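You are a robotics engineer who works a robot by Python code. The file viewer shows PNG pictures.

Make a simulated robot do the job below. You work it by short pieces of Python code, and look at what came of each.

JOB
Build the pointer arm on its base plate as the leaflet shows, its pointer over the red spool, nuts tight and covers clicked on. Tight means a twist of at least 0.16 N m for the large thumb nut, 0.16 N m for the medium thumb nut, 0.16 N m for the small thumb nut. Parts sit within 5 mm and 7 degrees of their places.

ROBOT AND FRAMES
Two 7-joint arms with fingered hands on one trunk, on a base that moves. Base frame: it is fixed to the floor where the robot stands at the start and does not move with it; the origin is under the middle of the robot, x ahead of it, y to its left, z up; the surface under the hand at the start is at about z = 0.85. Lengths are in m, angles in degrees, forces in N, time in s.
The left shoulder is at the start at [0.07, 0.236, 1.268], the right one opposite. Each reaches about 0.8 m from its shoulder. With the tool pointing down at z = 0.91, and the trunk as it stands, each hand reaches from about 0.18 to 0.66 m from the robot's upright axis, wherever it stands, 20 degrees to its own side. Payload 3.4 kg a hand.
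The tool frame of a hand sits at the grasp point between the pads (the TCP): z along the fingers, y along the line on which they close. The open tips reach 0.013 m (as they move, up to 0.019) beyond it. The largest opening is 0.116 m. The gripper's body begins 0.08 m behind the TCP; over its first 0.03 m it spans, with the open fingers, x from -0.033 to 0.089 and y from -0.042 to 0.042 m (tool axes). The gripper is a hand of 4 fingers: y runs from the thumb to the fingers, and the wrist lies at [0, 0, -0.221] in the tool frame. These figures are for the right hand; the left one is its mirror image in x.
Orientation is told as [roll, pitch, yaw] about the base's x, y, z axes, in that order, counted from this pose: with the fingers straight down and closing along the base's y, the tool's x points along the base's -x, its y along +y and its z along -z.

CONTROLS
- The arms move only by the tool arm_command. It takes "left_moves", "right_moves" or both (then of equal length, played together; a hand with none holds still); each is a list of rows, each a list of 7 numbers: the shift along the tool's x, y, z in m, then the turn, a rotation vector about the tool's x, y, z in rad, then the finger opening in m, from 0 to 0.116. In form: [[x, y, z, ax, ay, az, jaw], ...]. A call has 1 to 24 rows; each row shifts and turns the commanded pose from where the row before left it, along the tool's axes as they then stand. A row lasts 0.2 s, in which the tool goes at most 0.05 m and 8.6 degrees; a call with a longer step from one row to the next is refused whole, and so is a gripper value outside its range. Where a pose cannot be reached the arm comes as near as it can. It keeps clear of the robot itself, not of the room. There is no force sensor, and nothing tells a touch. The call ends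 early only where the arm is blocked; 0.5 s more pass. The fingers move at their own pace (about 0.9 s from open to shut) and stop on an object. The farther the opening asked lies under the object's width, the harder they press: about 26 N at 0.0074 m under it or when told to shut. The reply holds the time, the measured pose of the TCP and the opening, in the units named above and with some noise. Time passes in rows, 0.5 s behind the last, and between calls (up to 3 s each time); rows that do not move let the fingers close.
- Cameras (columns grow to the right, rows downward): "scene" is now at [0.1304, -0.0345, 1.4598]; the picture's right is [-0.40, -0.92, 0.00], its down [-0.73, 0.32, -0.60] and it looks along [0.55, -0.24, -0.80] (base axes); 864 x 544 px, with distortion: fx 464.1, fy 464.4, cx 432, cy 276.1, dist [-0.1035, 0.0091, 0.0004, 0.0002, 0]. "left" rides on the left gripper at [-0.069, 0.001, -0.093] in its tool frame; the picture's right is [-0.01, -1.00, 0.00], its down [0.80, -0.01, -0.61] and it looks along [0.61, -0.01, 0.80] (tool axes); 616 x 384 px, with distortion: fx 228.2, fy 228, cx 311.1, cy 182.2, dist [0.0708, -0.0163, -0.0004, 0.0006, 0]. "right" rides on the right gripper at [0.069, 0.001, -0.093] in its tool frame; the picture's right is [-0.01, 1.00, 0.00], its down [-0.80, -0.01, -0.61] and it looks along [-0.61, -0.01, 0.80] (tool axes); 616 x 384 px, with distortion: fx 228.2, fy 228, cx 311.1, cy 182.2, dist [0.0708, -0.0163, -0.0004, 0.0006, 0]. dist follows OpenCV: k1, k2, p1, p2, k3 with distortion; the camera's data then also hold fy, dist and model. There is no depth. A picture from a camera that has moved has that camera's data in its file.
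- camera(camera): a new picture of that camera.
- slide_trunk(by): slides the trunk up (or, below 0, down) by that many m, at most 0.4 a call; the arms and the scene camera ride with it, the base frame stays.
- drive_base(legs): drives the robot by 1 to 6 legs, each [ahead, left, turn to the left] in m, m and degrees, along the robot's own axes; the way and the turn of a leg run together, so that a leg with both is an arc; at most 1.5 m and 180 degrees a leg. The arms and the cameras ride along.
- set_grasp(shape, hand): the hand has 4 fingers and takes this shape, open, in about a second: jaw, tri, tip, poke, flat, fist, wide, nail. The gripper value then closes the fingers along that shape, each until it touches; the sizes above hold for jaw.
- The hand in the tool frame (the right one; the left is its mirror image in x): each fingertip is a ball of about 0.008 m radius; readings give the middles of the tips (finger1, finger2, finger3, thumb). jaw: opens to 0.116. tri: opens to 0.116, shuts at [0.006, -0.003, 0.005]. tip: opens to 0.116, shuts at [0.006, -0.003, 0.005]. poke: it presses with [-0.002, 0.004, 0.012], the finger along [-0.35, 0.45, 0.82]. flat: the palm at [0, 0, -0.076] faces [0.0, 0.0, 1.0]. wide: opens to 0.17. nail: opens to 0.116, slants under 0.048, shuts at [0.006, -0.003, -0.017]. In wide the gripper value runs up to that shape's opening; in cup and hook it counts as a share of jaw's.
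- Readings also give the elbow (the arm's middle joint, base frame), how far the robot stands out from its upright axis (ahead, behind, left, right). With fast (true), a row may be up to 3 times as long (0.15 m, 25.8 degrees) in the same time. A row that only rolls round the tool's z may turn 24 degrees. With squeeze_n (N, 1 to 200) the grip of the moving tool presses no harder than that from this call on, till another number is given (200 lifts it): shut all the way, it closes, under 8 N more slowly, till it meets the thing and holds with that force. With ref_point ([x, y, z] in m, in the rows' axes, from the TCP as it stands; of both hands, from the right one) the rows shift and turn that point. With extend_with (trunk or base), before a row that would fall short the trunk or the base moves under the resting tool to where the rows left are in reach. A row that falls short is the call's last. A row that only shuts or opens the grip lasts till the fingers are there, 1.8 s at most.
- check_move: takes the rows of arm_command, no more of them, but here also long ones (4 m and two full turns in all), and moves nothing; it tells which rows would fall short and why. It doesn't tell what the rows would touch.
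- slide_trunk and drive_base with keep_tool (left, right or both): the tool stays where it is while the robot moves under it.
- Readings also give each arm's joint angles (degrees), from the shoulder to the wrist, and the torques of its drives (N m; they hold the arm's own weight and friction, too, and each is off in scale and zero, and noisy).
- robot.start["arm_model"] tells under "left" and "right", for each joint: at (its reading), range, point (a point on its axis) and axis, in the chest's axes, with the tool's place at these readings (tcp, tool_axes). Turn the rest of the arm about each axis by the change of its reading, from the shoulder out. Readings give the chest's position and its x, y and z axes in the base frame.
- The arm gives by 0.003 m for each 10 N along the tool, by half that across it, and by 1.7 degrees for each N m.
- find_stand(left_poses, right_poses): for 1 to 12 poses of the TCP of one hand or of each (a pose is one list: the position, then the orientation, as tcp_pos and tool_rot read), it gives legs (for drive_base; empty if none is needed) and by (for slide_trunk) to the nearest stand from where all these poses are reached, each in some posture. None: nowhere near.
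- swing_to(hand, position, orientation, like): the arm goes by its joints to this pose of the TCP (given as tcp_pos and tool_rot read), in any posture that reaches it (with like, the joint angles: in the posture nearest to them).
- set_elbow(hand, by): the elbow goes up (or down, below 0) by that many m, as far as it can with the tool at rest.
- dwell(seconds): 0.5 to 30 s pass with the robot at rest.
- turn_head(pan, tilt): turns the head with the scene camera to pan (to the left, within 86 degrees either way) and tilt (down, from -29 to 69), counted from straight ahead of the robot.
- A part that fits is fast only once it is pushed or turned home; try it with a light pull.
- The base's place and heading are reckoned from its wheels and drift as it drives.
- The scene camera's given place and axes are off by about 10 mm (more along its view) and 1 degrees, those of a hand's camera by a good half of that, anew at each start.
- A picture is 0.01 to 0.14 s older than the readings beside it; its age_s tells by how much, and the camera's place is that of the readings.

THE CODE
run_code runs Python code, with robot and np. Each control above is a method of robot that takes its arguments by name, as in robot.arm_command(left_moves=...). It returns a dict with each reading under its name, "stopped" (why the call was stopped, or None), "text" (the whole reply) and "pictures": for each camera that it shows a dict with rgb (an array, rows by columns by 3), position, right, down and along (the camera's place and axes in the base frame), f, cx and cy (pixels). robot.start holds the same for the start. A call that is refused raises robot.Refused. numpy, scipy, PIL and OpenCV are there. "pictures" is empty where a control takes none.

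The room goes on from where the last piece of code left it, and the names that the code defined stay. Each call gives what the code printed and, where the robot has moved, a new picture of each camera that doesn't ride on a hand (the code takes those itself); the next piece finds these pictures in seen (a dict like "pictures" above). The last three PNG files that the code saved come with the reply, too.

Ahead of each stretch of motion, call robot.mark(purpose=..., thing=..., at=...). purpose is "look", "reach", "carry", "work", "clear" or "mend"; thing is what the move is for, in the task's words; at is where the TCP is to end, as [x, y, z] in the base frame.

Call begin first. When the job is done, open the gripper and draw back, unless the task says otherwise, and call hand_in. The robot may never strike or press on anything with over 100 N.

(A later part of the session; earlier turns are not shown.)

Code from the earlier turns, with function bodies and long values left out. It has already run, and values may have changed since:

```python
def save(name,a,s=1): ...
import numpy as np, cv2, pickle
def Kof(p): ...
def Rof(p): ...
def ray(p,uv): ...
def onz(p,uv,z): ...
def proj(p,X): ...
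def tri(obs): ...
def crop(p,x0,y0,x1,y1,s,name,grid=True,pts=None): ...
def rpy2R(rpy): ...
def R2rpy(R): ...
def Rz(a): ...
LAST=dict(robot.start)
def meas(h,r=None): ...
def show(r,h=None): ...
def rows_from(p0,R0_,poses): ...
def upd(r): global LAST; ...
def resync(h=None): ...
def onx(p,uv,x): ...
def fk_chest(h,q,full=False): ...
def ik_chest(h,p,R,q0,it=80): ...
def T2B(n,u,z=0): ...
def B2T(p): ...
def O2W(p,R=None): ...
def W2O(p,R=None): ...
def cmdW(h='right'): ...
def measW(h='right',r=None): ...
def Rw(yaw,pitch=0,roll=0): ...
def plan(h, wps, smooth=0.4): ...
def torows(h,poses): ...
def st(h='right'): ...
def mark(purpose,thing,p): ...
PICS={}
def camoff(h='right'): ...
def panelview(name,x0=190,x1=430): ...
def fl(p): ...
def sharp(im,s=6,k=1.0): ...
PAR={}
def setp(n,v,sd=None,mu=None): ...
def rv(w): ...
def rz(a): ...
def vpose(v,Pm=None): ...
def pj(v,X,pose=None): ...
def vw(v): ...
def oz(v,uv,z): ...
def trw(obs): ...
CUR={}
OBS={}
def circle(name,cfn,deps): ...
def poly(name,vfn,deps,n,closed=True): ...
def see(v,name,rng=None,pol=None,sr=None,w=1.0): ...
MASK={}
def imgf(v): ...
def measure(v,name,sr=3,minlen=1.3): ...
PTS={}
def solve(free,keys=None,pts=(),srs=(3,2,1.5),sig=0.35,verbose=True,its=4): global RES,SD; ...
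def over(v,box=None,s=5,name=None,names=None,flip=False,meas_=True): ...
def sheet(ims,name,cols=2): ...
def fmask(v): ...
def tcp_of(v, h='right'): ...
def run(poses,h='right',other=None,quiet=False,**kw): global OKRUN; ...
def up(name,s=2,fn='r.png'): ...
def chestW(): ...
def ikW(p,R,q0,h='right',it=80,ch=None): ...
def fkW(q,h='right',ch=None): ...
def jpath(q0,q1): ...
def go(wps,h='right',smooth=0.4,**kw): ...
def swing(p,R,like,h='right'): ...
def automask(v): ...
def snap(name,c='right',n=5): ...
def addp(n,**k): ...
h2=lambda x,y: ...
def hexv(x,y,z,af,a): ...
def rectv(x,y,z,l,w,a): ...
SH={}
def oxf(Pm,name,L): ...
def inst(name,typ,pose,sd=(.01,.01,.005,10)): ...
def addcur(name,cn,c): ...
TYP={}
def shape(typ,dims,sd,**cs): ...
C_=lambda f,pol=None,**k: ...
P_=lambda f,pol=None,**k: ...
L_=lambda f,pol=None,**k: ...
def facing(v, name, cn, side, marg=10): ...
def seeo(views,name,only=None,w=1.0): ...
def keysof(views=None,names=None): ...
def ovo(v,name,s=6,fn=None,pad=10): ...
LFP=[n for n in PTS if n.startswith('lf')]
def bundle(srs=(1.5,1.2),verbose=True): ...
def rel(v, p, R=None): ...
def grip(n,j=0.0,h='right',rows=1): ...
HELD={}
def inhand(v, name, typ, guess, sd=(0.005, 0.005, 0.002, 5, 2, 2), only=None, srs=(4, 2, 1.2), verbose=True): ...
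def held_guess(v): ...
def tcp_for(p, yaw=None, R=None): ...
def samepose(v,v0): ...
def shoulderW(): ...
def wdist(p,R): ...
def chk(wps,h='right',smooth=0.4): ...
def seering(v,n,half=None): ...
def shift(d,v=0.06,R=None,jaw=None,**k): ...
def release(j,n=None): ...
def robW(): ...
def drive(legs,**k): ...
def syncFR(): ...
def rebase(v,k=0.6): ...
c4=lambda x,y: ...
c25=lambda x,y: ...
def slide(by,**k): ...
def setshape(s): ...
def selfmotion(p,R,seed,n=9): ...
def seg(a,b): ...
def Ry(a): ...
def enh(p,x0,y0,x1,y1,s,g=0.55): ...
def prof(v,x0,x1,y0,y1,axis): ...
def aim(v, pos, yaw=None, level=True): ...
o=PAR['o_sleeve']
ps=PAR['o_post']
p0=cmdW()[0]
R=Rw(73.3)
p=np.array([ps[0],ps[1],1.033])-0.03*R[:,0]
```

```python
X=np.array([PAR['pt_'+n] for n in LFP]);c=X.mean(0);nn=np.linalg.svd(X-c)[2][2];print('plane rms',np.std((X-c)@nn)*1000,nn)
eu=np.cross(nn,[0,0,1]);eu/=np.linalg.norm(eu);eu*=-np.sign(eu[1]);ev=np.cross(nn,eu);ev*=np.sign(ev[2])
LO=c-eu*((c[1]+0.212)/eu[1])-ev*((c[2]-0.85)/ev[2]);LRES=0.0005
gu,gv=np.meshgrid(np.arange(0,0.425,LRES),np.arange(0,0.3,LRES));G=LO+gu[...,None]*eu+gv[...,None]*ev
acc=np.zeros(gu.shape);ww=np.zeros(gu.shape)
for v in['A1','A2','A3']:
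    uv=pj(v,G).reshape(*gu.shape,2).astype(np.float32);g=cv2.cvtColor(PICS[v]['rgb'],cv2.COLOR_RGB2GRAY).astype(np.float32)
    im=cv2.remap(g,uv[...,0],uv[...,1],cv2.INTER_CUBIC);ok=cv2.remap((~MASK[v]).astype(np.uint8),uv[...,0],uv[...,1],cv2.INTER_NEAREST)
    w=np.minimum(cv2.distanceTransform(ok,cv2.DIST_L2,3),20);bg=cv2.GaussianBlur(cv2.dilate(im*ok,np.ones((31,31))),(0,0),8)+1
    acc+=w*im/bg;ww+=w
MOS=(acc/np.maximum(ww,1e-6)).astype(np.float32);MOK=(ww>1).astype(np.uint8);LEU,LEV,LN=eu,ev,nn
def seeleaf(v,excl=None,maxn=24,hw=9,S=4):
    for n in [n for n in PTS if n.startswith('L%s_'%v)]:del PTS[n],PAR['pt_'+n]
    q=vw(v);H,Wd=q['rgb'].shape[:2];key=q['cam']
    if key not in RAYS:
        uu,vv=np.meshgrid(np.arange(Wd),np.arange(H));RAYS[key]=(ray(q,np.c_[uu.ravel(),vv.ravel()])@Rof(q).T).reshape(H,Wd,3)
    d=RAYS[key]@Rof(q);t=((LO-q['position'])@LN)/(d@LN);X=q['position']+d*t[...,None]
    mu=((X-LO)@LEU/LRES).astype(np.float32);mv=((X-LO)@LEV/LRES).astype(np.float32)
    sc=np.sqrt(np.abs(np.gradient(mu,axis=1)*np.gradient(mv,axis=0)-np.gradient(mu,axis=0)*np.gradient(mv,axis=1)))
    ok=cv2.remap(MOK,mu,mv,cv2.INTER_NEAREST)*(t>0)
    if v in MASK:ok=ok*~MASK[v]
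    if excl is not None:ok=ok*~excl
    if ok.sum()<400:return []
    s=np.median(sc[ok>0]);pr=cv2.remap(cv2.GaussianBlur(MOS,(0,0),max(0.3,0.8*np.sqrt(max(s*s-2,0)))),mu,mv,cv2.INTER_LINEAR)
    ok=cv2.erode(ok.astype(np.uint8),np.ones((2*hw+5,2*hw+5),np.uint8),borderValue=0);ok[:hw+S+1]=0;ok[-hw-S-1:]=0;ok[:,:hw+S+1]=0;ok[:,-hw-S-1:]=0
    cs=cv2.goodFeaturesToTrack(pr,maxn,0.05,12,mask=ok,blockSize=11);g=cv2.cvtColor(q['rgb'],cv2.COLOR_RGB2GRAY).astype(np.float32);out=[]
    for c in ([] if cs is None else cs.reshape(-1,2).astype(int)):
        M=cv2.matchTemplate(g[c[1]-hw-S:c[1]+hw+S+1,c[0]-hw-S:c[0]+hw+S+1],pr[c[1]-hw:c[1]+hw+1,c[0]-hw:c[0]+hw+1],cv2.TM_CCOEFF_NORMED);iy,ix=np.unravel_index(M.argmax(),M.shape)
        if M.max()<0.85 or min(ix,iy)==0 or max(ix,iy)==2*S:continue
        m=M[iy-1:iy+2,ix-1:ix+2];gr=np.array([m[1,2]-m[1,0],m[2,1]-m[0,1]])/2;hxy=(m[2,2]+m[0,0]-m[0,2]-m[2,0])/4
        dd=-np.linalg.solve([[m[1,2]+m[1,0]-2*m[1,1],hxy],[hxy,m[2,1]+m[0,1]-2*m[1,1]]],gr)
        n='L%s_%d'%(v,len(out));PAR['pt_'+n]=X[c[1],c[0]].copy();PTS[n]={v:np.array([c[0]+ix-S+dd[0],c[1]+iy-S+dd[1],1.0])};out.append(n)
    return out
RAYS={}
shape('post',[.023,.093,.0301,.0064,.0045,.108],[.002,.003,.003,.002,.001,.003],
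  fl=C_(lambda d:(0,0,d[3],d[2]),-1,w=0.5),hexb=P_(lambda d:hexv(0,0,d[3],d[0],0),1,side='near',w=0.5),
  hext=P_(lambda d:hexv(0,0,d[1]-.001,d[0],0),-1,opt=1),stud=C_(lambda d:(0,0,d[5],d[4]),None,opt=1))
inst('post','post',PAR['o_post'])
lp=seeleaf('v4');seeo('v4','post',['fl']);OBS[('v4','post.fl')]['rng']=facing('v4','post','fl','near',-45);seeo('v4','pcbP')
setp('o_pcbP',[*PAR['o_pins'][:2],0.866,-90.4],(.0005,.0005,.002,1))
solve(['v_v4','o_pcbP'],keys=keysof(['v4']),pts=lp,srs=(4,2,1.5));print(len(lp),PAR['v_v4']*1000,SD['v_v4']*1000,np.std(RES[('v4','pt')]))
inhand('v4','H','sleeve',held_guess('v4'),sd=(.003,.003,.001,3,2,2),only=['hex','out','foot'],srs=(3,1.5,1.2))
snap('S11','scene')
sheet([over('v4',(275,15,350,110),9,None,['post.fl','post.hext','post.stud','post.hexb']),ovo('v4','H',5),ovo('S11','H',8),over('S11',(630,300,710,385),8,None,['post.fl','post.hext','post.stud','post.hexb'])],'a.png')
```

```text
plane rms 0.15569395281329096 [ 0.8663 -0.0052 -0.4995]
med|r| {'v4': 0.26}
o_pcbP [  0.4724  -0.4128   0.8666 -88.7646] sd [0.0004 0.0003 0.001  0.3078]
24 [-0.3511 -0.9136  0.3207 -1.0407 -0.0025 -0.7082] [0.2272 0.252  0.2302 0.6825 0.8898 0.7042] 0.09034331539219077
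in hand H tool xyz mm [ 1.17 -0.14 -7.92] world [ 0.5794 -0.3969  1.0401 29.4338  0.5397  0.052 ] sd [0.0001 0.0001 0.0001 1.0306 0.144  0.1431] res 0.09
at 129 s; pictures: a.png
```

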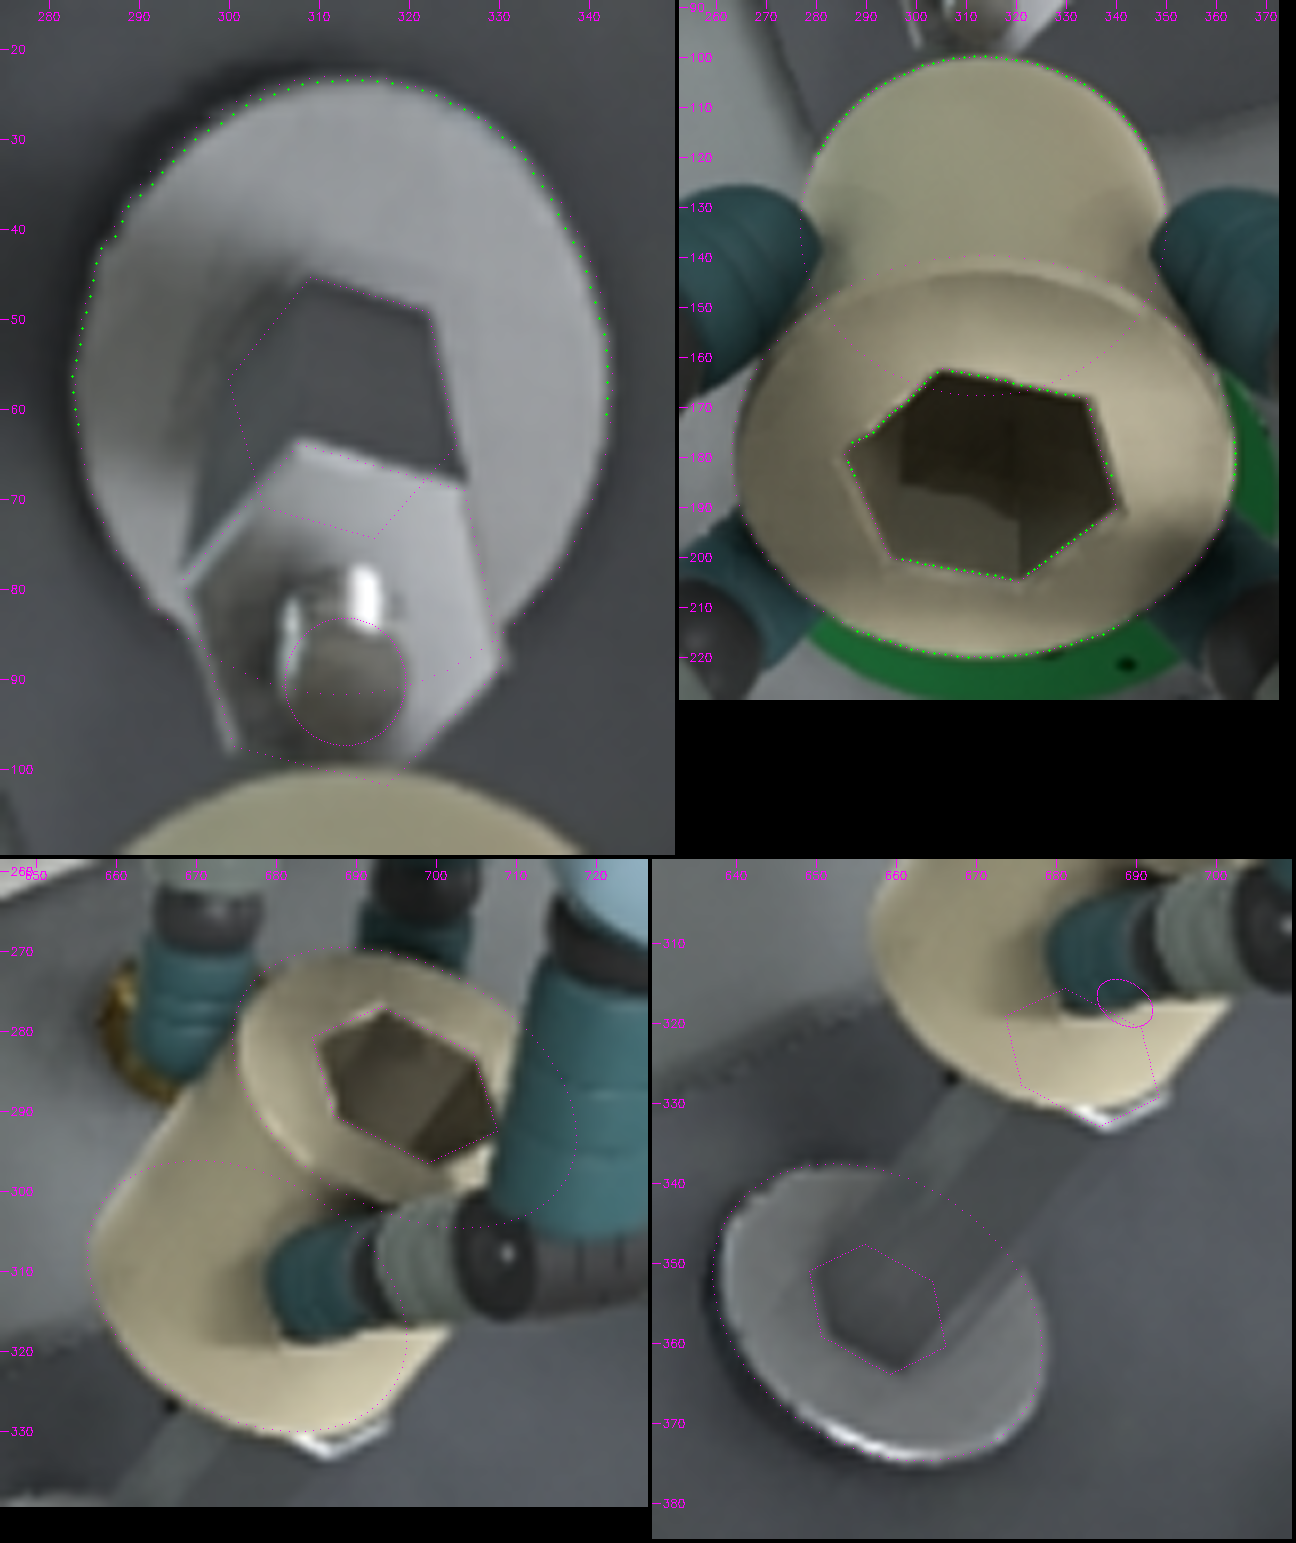

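```python
seeo('v4','post',['hext','hexb']);OBS[('v4','post.hext')]['rng']=None;solve(['o_post','d_post'],keys=keysof(None,['post']),srs=(1.5,1.2))
ps=PAR['o_post'];HT=ps[2]+PAR['d_post'][1];FL=ps[2]+PAR['d_post'][3];print('hex top',HT,'flange',FL)
rebase('v4',0.8);p,R=aim('v4',(ps[0],ps[1],HT+0.004+0.056),29.5)
go([(p+[0,0,0.022],R,None,0.06),(p,R,None,0.04)],smooth=0.2);snap('v5')
def held_mask(v,pts3,pad=3):
    m=np.zeros((384,616),np.uint8);cv2.fillConvexPoly(m,cv2.convexHull(pj(v,pts3).round().astype(np.int32)),1);return cv2.dilate(m,np.ones((2*pad+1,2*pad+1),np.uint8))>0
def outline(name,cs=None):
    t=np.linspace(0,1,49)[:-1];return np.concatenate([CUR[name+'.'+c][0](PAR,t) for c in (cs or SH[TYP[name]])])
def locate(v,objs=(),leaf=True,hold=None,srs=(4,2,1.5)):
    automask(v);base=MASK[v].copy();ex=None
    if hold is not None:
        PAR['o_H']=np.array(held_guess(v));ex=held_mask(v,outline('H'),hold);MASK[v]=base|ex
    lp=seeleaf(v,ex) if leaf else []
    for o in objs:
        if isinstance(o,tuple):seeo(v,o[0],o[1])
        else:seeo(v,o)
    solve(['v_'+v],keys=[k for k in keysof([v]) if not k[1].startswith('H.')],pts=lp,srs=srs,verbose=False)
    print(v,'leaf pts',len(lp),'corr',(PAR['v_'+v]*1000).round(1),'sd',(SD['v_'+v]*1000).round(2),'res',{k[1]:round(float(np.median(np.abs(x))),2) for k,x in RES.items() if len(x)>8})
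    if hold is not None:
        for k in keysof([v]):OBS[k]['frozen']=True
    MASK[v]=base
locate('v5',[('post',['fl','hexb']),('pcbP',['out','sink'])],hold=3)
inhand('v5','H','sleeve',held_guess('v5'),sd=(.003,.003,.001,3,2,2),only=['hex','out','foot'],srs=(3,1.5,1.2))
print('bottom off',(oxf(PAR,'H',np.array([[0,0,-0.056]]))[0]-[ps[0],ps[1],HT])*1000)
over('v5',(250,40,470,240),5,'a.png')
```

```text
med|r| {'R0': 0.12, 'R1': 0.22, 'S0': 0.14, 'S1': 0.12, 'S6': 0.15, 'S7': 0.2, 'p4': 0.14, 'p5': 0.17, 'p6': 0.46, 's5': 0.15, 's6': 0.15, 's7': 0.16, 'v4': 0.42, 'w5': 0.1}
o_post [  0.5723  -0.4211   0.8598 -90.4674] sd [0.     0.     0.0016 0.3929]
d_post [0.0232 0.0921 0.0301 0.0067 0.0045 0.108 ] sd [0.0001 0.0016 0.     0.0016 0.001  0.003 ]
hex top 0.9519116466461092 flange 0.866572532499619
right t=131.0 W [ 0.571  -0.4181  1.0035] [-0.2  0.3 73.6] err mm [-1.5  1.9 -0.5] deg [ 0.06 -0.1   0.05] op 0.032 q [88.3, 118.6, -93.2, 129.2, -92.7, 85.8, 27.1] tq [1.01, 0.34, 5.59, 0.2, -0.01, 0.0, 0.06] chest z 1.2462
v5 leaf pts 24 corr [-1.1  0.1  0.6  0.8  1.8 -1. ] sd [0.22 0.19 0.12 0.68 0.71 0.45] res {'post.fl': 0.36, 'post.hexb': 0.23, 'pcbP.out': 0.85, 'pcbP.sink': 0.23, 'pt': 0.05}
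in hand H tool xyz mm [ 1.21 -0.16 -7.99] world [ 0.5718 -0.4204  1.0122 29.4567 -0.0041 -0.0072] sd [0.0001 0.0001 0.0001 1.0272 0.1413 0.1527] res 0.11
bottom off [-0.5597  0.7028  4.2424]
at 131 s; pictures: scene, a.png
```

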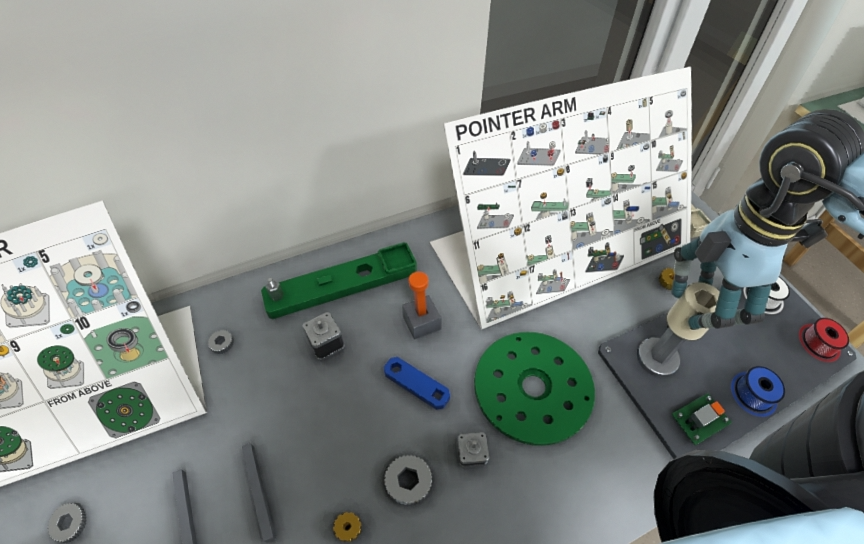

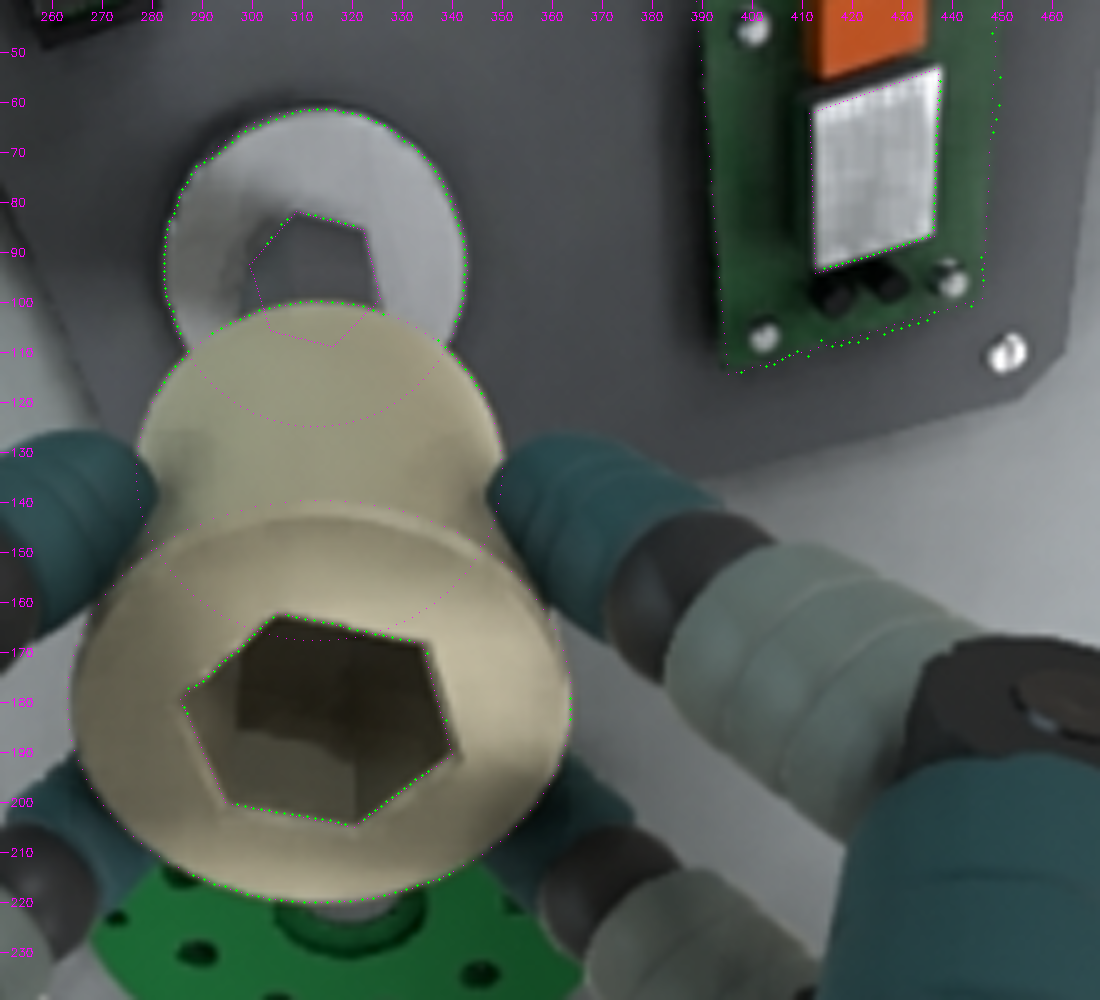

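```python
rebase('v5');p0=cmdW()[0]
go([(p0+[0.0005,-0.0006,-0.002],None,None,0.01),(p0+[0.0005,-0.0006,-0.014],None,None,0.015)],smooth=0.2);snap('v6')
locate('v6',[('post',['fl','hexb']),('pcbP',['out','sink'])],hold=3)
inhand('v6','H','sleeve',held_guess('v6'),sd=(.003,.003,.003,3,2,2),only=['hex','out','foot'],srs=(5,3,1.5,1.2))
print('bottom off',(oxf(PAR,'H',np.array([[0,0,-0.056]]))[0]-[ps[0],ps[1],HT])*1000)
```

```text
right t=132.8 W [ 0.5716 -0.4203  0.9896] [-0.2  0.3 73.6] err mm [-0.9 -0.4 -0.6] deg [ 0.07 -0.09  0.03] op 0.032 q [87.0, 118.0, -95.2, 128.7, -94.2, 83.0, 27.3] tq [1.2, -0.29, 5.67, 0.06, 0.19, -0.16, 0.05] chest z 1.2462
v6 leaf pts 24 corr [-0.4 -0.4  0.  -1.3  0.8 -1. ] sd [0.21 0.17 0.11 0.65 0.68 0.44] res {'post.fl': 0.32, 'post.hexb': 0.1, 'pcbP.out': 0.78, 'pcbP.sink': 0.18, 'pt': 0.06}
in hand H tool xyz mm [ 1.15 -0.11 -7.93] world [ 0.5723 -0.4211  0.9976 29.5115 -0.3724  0.0536] sd [0.0001 0.0001 0.0001 1.0304 0.1469 0.157 ] res 0.11
bottom off [ -0.0441  -0.3851 -10.2689]
at 133 s; pictures: scene
```

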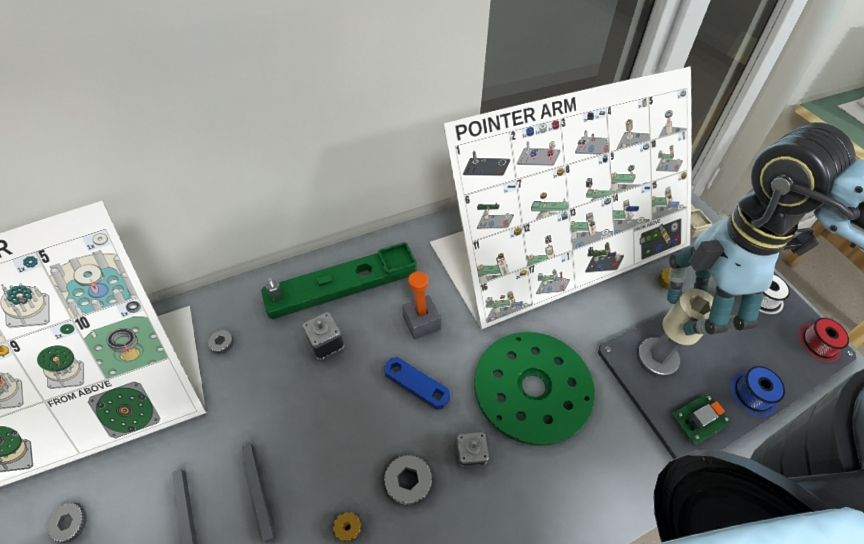

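```python
rebase('v6');p0=cmdW()[0];dz=FL+0.056-PAR['o_H'][2];print(dz)
go([(p0+[0,0,dz+0.01],None,None,0.06),(p0+[0,0,dz],None,None,0.03)],smooth=0.2);snap('v7')
locate('v7',[('pcbP',['out','sink'])],hold=3)
inhand('v7','H','sleeve',held_guess('v7'),sd=(.003,.003,.003,3,2,2),only=['out','foot'],srs=(5,3,1.5,1.2))
print('bottom off',(oxf(PAR,'H',np.array([[0,0,-0.056]]))[0]-[ps[0],ps[1],FL])*1000);up('v7')
```

```text
-0.07506905112030027
right t=134.9 W [ 0.5714 -0.4196  0.9152] [-0.3  0.3 73.5] err mm [-1.1  0.5  0.6] deg [ 0.08 -0.18 -0.06] op 0.0319 q [85.0, 113.2, -108.8, 124.4, -102.6, 69.7, 29.7] tq [0.87, -1.53, 3.75, 2.12, 1.04, -0.72, 0.07] chest z 1.2522
v7 leaf pts 22 corr [-0.9  0.3  0.8  0.8  1.5 -1. ] sd [0.21 0.16 0.09 0.75 0.68 0.51] res {'pcbP.out': 0.45, 'pcbP.sink': 0.19, 'pt': 0.08}
in hand H tool xyz mm [-0.17  0.43 -5.92] world [ 0.5722 -0.4196  0.923  29.4363 -1.1347 -0.3666] sd [0.0001 0.0005 0.0003 2.9997 0.507  0.2349] res 0.08
bottom off [0.2444 0.4027 0.4387]
at 135 s; pictures: scene, r.png
```

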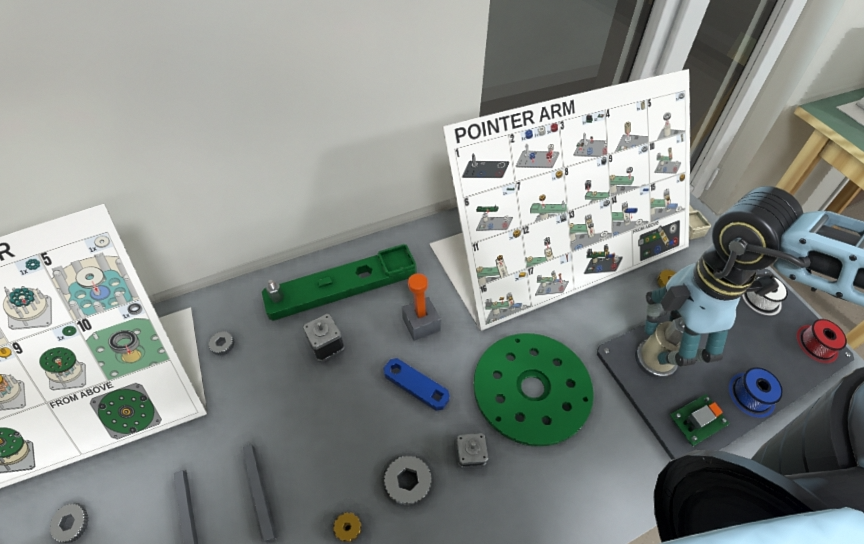

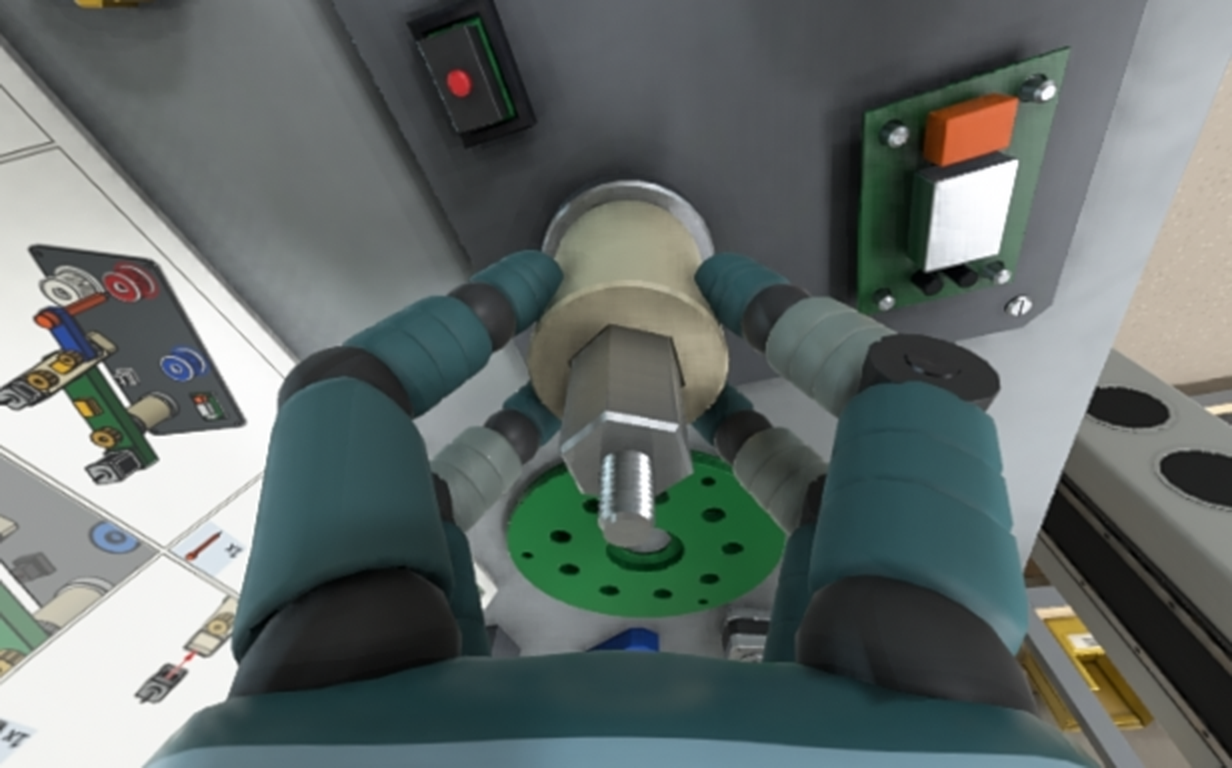

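```python
rebase('v7',0.3);p0=cmdW()[0];mark('clear','sleeve',p0+[0,0,0.08]);release(0.056)
o=PAR['o_pulL'];mark('reach','large pulley',(o[0],o[1],0.861))
go([(p0+[0,0,0.08],None,None,0.15),((0.635,-0.27,0.995),Rw(80),0.066),((0.63,-0.13,0.96),Rw(86)),((o[0],o[1],0.905),Rw(90),0.066,0.15)]);snap('g1')
shape('pulL',[.0243,.029,.009],[.002,.002,.002],hex=P_(lambda d:hexv(0,0,-.001,d[0],0),1),out=C_(lambda d:(0,0,-.0005,d[1]),None,side='far',opt=1),foot=C_(lambda d:(0,0,-d[2],d[1]),None,side='near',opt=1))
inst('pulL','pulL',PAR['o_pulL']+[0,0,.001,0])
locate('g1',['pulL'],leaf=False);solve(['o_pulL','d_pulL','v_g1'],keys=keysof(None,['pulL']),srs=(2,1.5))
sheet([ovo('g1','pulL',7),ovo('v1','pulL',7)],'a.png');up('g1')
```

```text
right t=140.8 W [ 0.5703 -0.0306  0.9047] [-0.2 -0.1 90.1] err mm [-1.6 -0.7 -0.3] deg [ 0.1  -0.2   0.11] op 0.0647 q [75.9, 35.8, -105.5, 133.5, -115.3, 81.1, 101.5] tq [8.32, 0.31, 4.78, 1.94, 0.03, 0.03, 0.05] chest z 1.2508
g1 leaf pts 0 corr [-0.2  0.3  0.4  0.6  0.1  0.1] sd [0.2  0.25 0.4  1.12 1.14 1.18] res {'pulL.hex': 0.16}
med|r| {'L0': 0.2, 'L1': 0.04, 'S0': 0.11, 'S1': 0.15, 'S10': 0.16, 'S4': 0.17, 'S5': 0.17, 'S6': 0.13, 'S7': 0.06, 'g1': 0.11, 'm1': 0.2, 'v1': 0.19, 'w1': 0.16}
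o_pulL [ 0.5719 -0.0299  0.8588 49.431 ] sd [0.     0.0001 0.0001 0.5083]
d_pulL [0.0242 0.029  0.009 ] sd [0.0001 0.002  0.002 ]
at 141 s; pictures: scene, a.png, r.png
```

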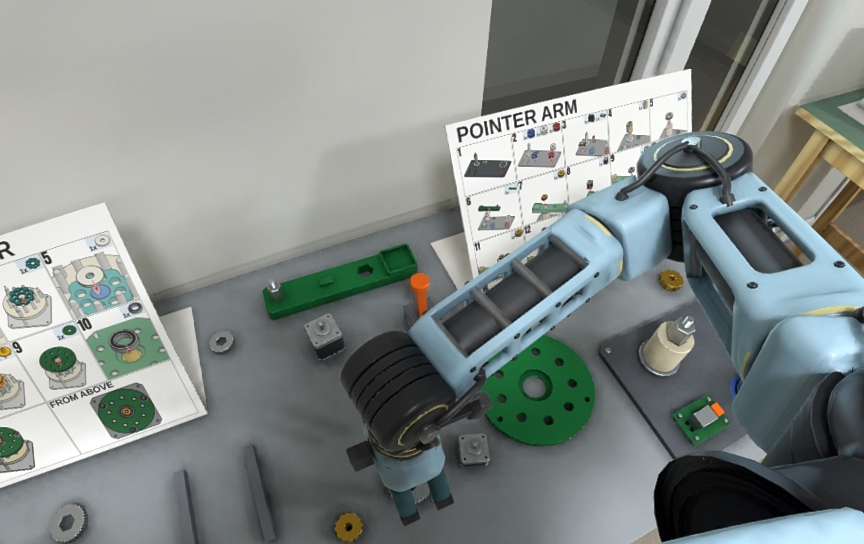

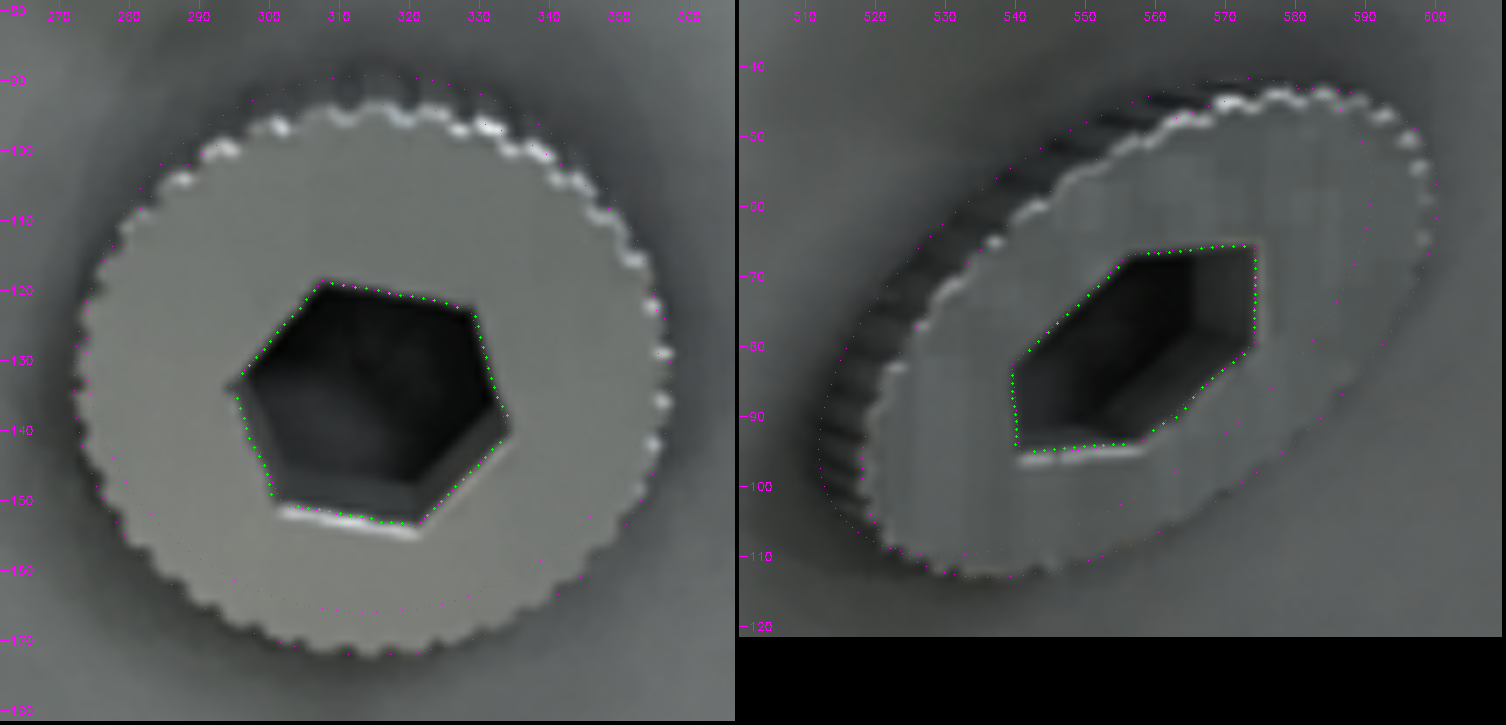

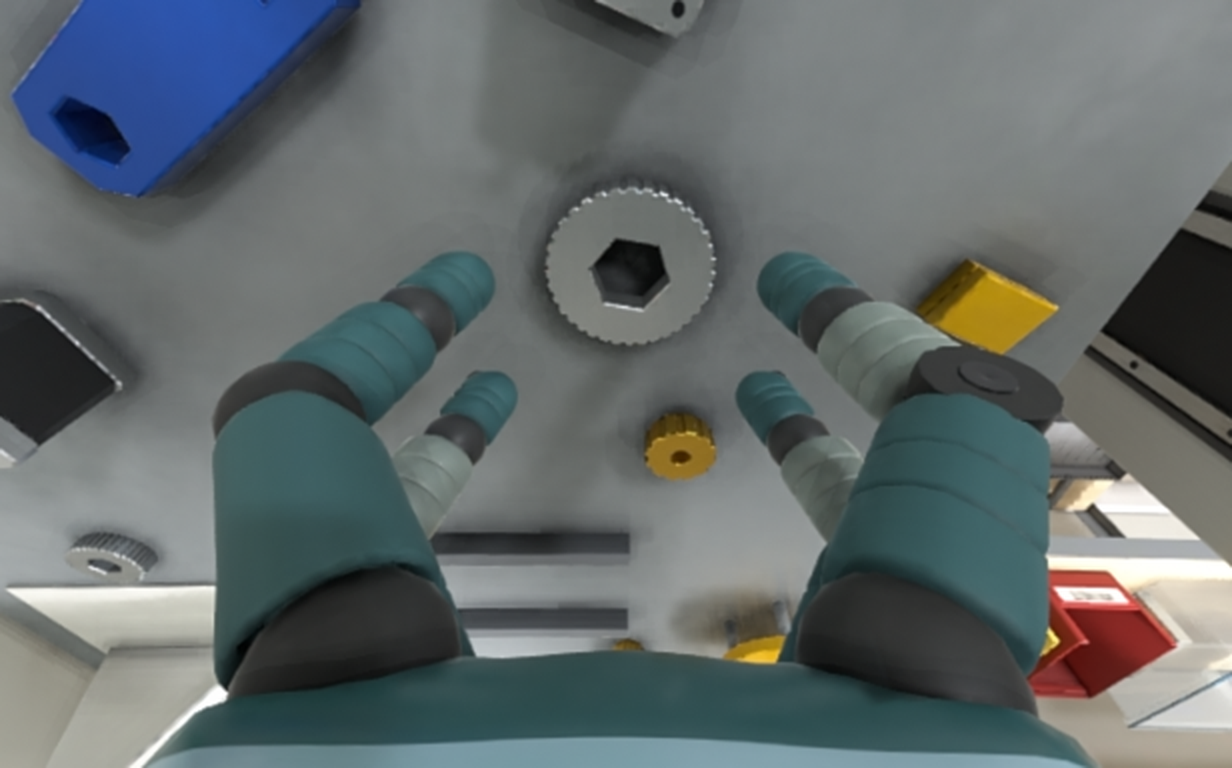

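```python
o=PAR['o_pulL'];rebase('g1',0.8);p,R=rel('g1',(o[0],o[1],0.8615),Rw(90))
go([(p+[0,0,0.012],R,0.060,0.09),(p,R,None,0.03)],smooth=0.2);snap('g2')
locate('g2',['pulL'],leaf=False);t,Rt=tcp_of('g2');print([t+Rt@np.array(f) for f in LAST['right_fingertips']])
mark('carry','large pulley',(ps[0],ps[1],0.935))
grip(12);snap('g3');samepose('g3','g2');rebase('g2',0.8)
inhand('g3','H','pulL',PAR['o_pulL'],sd=(.003,.003,.001,3,2,2),srs=(3,1.5,1.2))
sheet([ovo('g2','pulL',5),ovo('g3','H',5)],'a.png')
```

```text
right t=142.2 W [ 0.5715 -0.0296  0.8634] [ 0.1  0.  89.9] err mm [-0.5  0.2  1.9] deg [ 0.02  0.06 -0.09] op 0.0595 q [71.4, 34.4, -109.2, 128.4, -121.1, 77.6, 100.1] tq [7.18, -0.9, 3.89, 1.32, -0.06, -0.41, 0.1] chest z 1.2497
g2 leaf pts 0 corr [-0.1  0.5  0.5  0.6  0.   0.1] sd [0.16 0.23 0.32 1.15 1.16 1.18] res {'pulL.hex': 0.17}
[array([ 0.5347, -0.0484,  0.8581]), array([ 0.535 , -0.0102,  0.8583]), array([ 0.6098, -0.0096,  0.8585]), array([ 0.6113, -0.0485,  0.8571])]
right t=143.1 W [ 0.5718 -0.0292  0.8637] [ 0.  0. 90.] err mm [-0.1  0.7  2.2] deg [ 0.02 -0.04  0.01] op 0.0473 q [71.5, 34.5, -109.1, 128.4, -121.1, 77.5, 100.0] tq [6.95, 0.55, 2.69, 1.1, 0.09, 0.08, 0.11] chest z 1.2505
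 tips [[0.0185, 0.0328, 0.0051], [-0.0192, 0.0331, 0.0056], [-0.0184, -0.0303, 0.0048], [0.0187, -0.0311, 0.0048]]
in hand H tool xyz mm [1.37 1.43 3.4 ] world [ 0.5716 -0.0308  0.8591 49.2174 -1.1392 -0.6148] sd [0.0001 0.0004 0.0005 0.8117 0.7489 0.8078] res 0.13
at 143 s; pictures: scene, a.png
```

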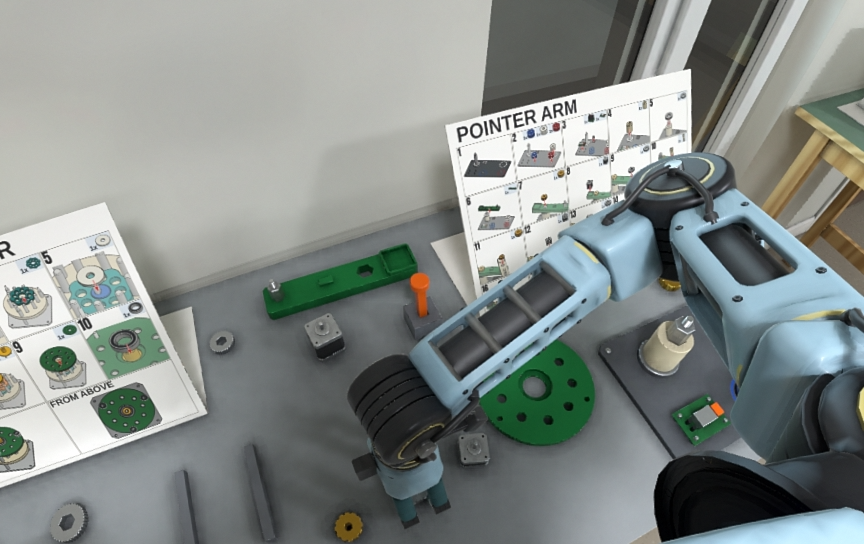

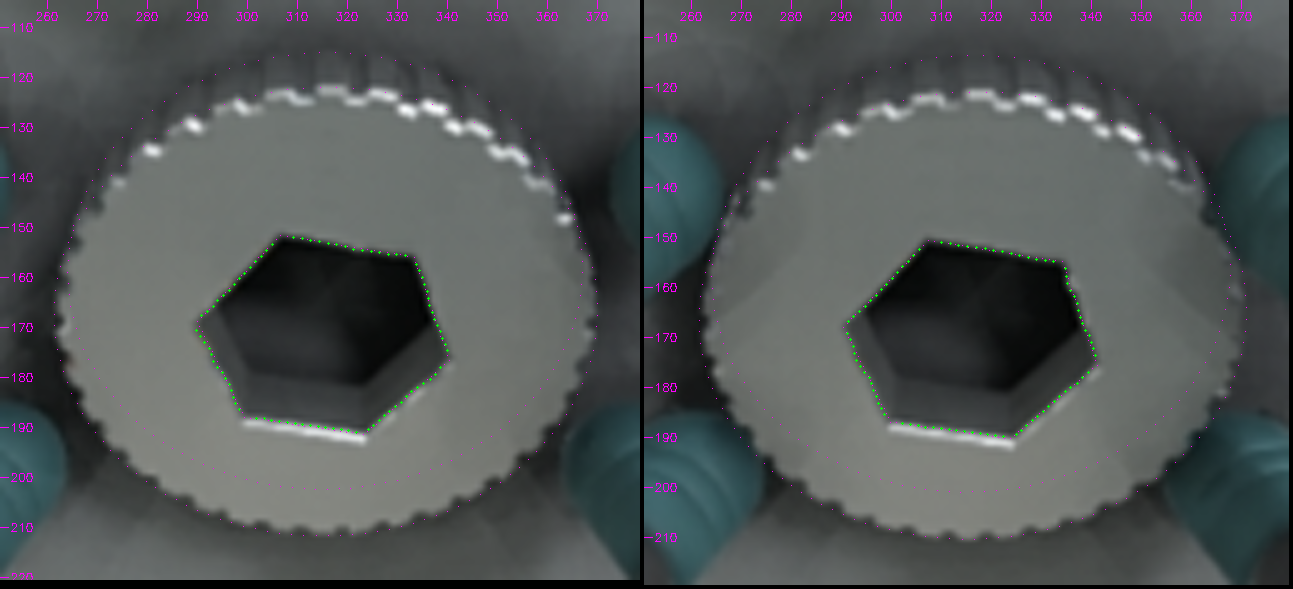

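```python
p0=cmdW()[0];go([(p0+[0,0,0.008],None,None,0.03),(p0+[0.004,-0.003,0.03],None,None,0.08)],smooth=0.2);snap('g4');print(LAST['right_fingertips'])
inhand('g4','H','pulL',held_guess('g4'),sd=(.003,.003,.002,3,3,3),srs=(4,2,1.2));ovo('g4','H',6,'a.png',30);
```

```text
right t=144.6 W [ 0.5755 -0.0337  0.891 ] [ 0.1 -0.1 89.9] err mm [-1.6 -1.3 -1.5] deg [ 0.15  0.03 -0.15] op 0.0402 q [75.3, 36.2, -107.1, 131.6, -116.5, 79.3, 99.9] tq [9.05, -0.63, 5.15, 2.0, 0.18, 0.19, 0.13] chest z 1.2499
[[0.0192, 0.0296, 0.0042], [-0.0192, 0.0293, 0.004], [-0.0188, -0.0261, 0.0041], [0.0195, -0.027, 0.0033]]
in hand H tool xyz mm [2.78 0.64 0.81] world [ 0.5747 -0.0355  0.889  46.922  -3.9197 -2.5514] sd [0.0001 0.0005 0.0007 0.9049 0.7915 0.9037] res 0.2
at 145 s; pictures: scene, a.png
```

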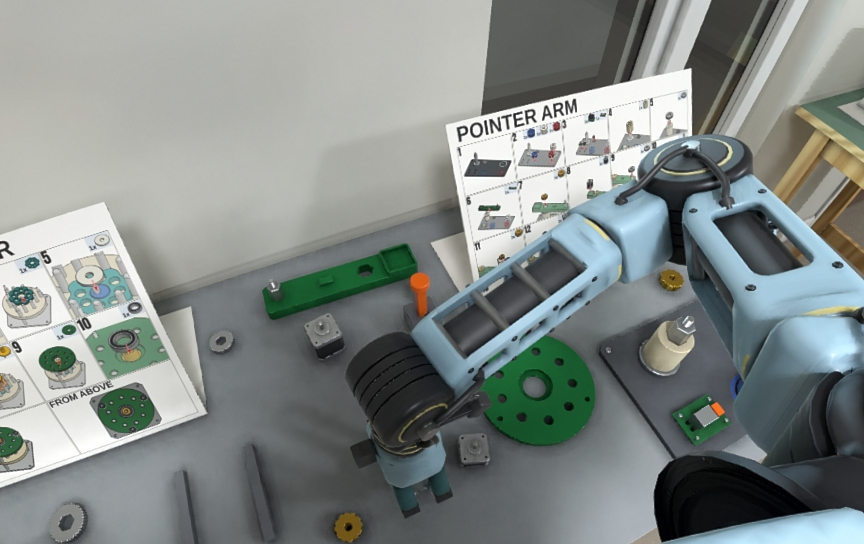

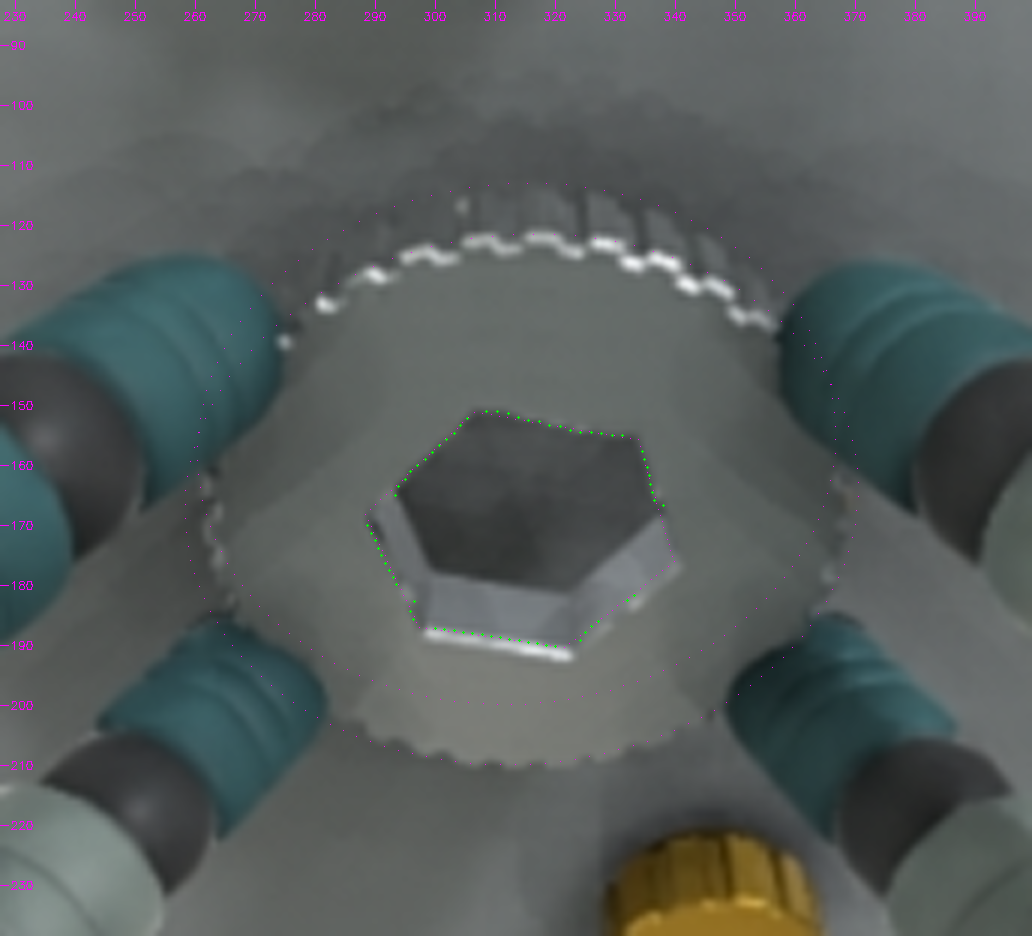

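```python
_measure=measure
def measure(v,name,sr=3,minlen=1.3):
    o=OBS[(v,name)]
    if o.get('frozen') and o['m'] is not None:return
    _measure(v,name,sr,minlen);ob,cn=name.split('.');c=SH[TYP[ob]].get(cn,{})
    if o['m'] is not None and 'inside' in c:
        pg=pj(v,CUR[ob+'.'+c['inside']][0](PAR,np.linspace(0,1,121)[:-1])).astype(np.float32);q=pj(v,CUR[name][0](PAR,o['m'][0]))
        k=np.array([cv2.pointPolygonTest(pg,(float(x),float(y)),True)>1.8 for x,y in q]);o['m']=tuple(a[k] for a in o['m']) if k.any() else None
def pulshape(n,af,r,h):
    shape(n,[af,r,h],[.002,.002,.002],hex=P_(lambda d:hexv(0,0,-.001,d[0],0),1),
      hn=P_(lambda d:hexv(0,0,-.001,d[0],0),None,side='near',opt=1),hf=P_(lambda d:hexv(0,0,-.001,d[0],0),1,side='far',opt=1,sr=1.5),
      hl=P_(lambda d:hexv(0,0,-d[2]+.001,d[0],0),None,side='far',opt=1,inside='hex'),
      out=C_(lambda d:(0,0,-.0005,d[1]),None,side='far',opt=1,w=0.5),foot=C_(lambda d:(0,0,-d[2],d[1]),None,side='near',opt=1))
pulshape('pulL',.0242,.0285,.010);inst('pulL','pulL',PAR['o_pulL'])
PH=['hn','hf','hl','out']
for v in('g1','g2'):seeo(v,'pulL',['hl','out'])
solve(['d_pulL'],keys=keysof(['g1','g2'],['pulL']),srs=(2,1.5))
def inhand(v,name,typ,guess,sd=(.005,.005,.002,5,2,2),only=None,srs=(4,2,1.2),verbose=True):
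    for k in keysof(None,[name]):del OBS[k]
    g=list(guess)+[0,0]*(len(guess)==4)
    inst(name,typ,g,sd);ks=seeo(v,name,only);solve(['o_'+name],keys=ks,srs=srs,verbose=False)
    t,R=tcp_of(v);o=PAR['o_'+name];Ro=rv(np.radians([o[4],o[5],0]))@rz(o[3]);HELD['p']=R.T@(o[:3]-t);HELD['R']=R.T@Ro
    if verbose:print('in hand',v,'tool xyz mm',(HELD['p']*1000).round(2),'world',o.round(4),'sd',SD['o_'+name].round(4),'res',np.median(np.abs(np.concatenate(list(RES.values())))).round(2))
inhand('g3','H','pulL',PAR['o_pulL'],sd=(.003,.003,.0004,3,.5,.5),only=PH,srs=(3,1.5,1.2))
inhand('g4','H','pulL',held_guess('g4'),sd=(.003,.003,.0007,3,1.5,1.5),only=PH,srs=(3,1.5,1.2));a=ovo('g4','H',5)
p,R=tcp_for((ps[0],ps[1],0.995),yaw=29.5);R=Rw(R2rpy(R)[2]);p=p-0.035*R[:,0];print(R2rpy(R))
go([((0.63,-0.12,0.97),Rw(84)),((0.635,-0.28,0.998),Rw(75)),(p,R)]);snap('g5')
locate('g5',[('post',['hext']),('pcbP',['out','sink'])],hold=3)
inhand('g5','H','pulL',held_guess('g5'),sd=(.003,.003,.0007,3,1.5,1.5),only=PH,srs=(3,1.5,1.2))
sheet([a,over('g5',(240,20,390,230),5)],'a.png')
```

```text
med|r| {'g1': 0.2, 'g2': 0.18}
d_pulL [0.0242 0.0285 0.0106] sd [0.0001 0.0001 0.0001]
in hand g3 tool xyz mm [1.09 1.44 3.82] world [ 0.5716 -0.0305  0.8587 49.4569 -0.4053 -0.1499] sd [0.     0.0002 0.0002 0.49   0.2492 0.2732] res 0.16
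in hand g4 tool xyz mm [0.81 0.97 3.96] world [ 0.5744 -0.0335  0.8859 47.8309 -0.4713 -0.1149] sd [0.0001 0.0002 0.0003 0.5014 0.3228 0.3276] res 0.13
[ 0.      0.     71.6297]
right t=148.4 W [ 0.5838 -0.3869  0.9951] [ 0.2 -0.2 71.3] err mm [-0.8  0.6 -3.9] deg [ 0.25  0.13 -0.32] op 0.0002 q [88.9, 114.0, -96.2, 131.6, -94.2, 84.4, 36.4] tq [1.59, -0.31, 5.39, 0.29, 0.03, 0.03, 0.14] chest z 1.2494
g5 leaf pts 24 corr [-0.3  0.8  0.7 -0.8  0.  -0.6] sd [0.12 0.12 0.1  0.57 0.5  0.31] res {'post.hext': 0.17, 'pcbP.out': 1.09, 'pcbP.sink': 0.21, 'pt': 0.06}
in hand g5 tool xyz mm [ 0.76 -0.21  4.01] world [ 0.5846 -0.3878  0.9906 27.3635 -1.6292 -0.3296] sd [0.0005 0.0006 0.0006 1.7846 1.0726 1.4276] res 0.23
at 148 s; pictures: scene, a.png
```

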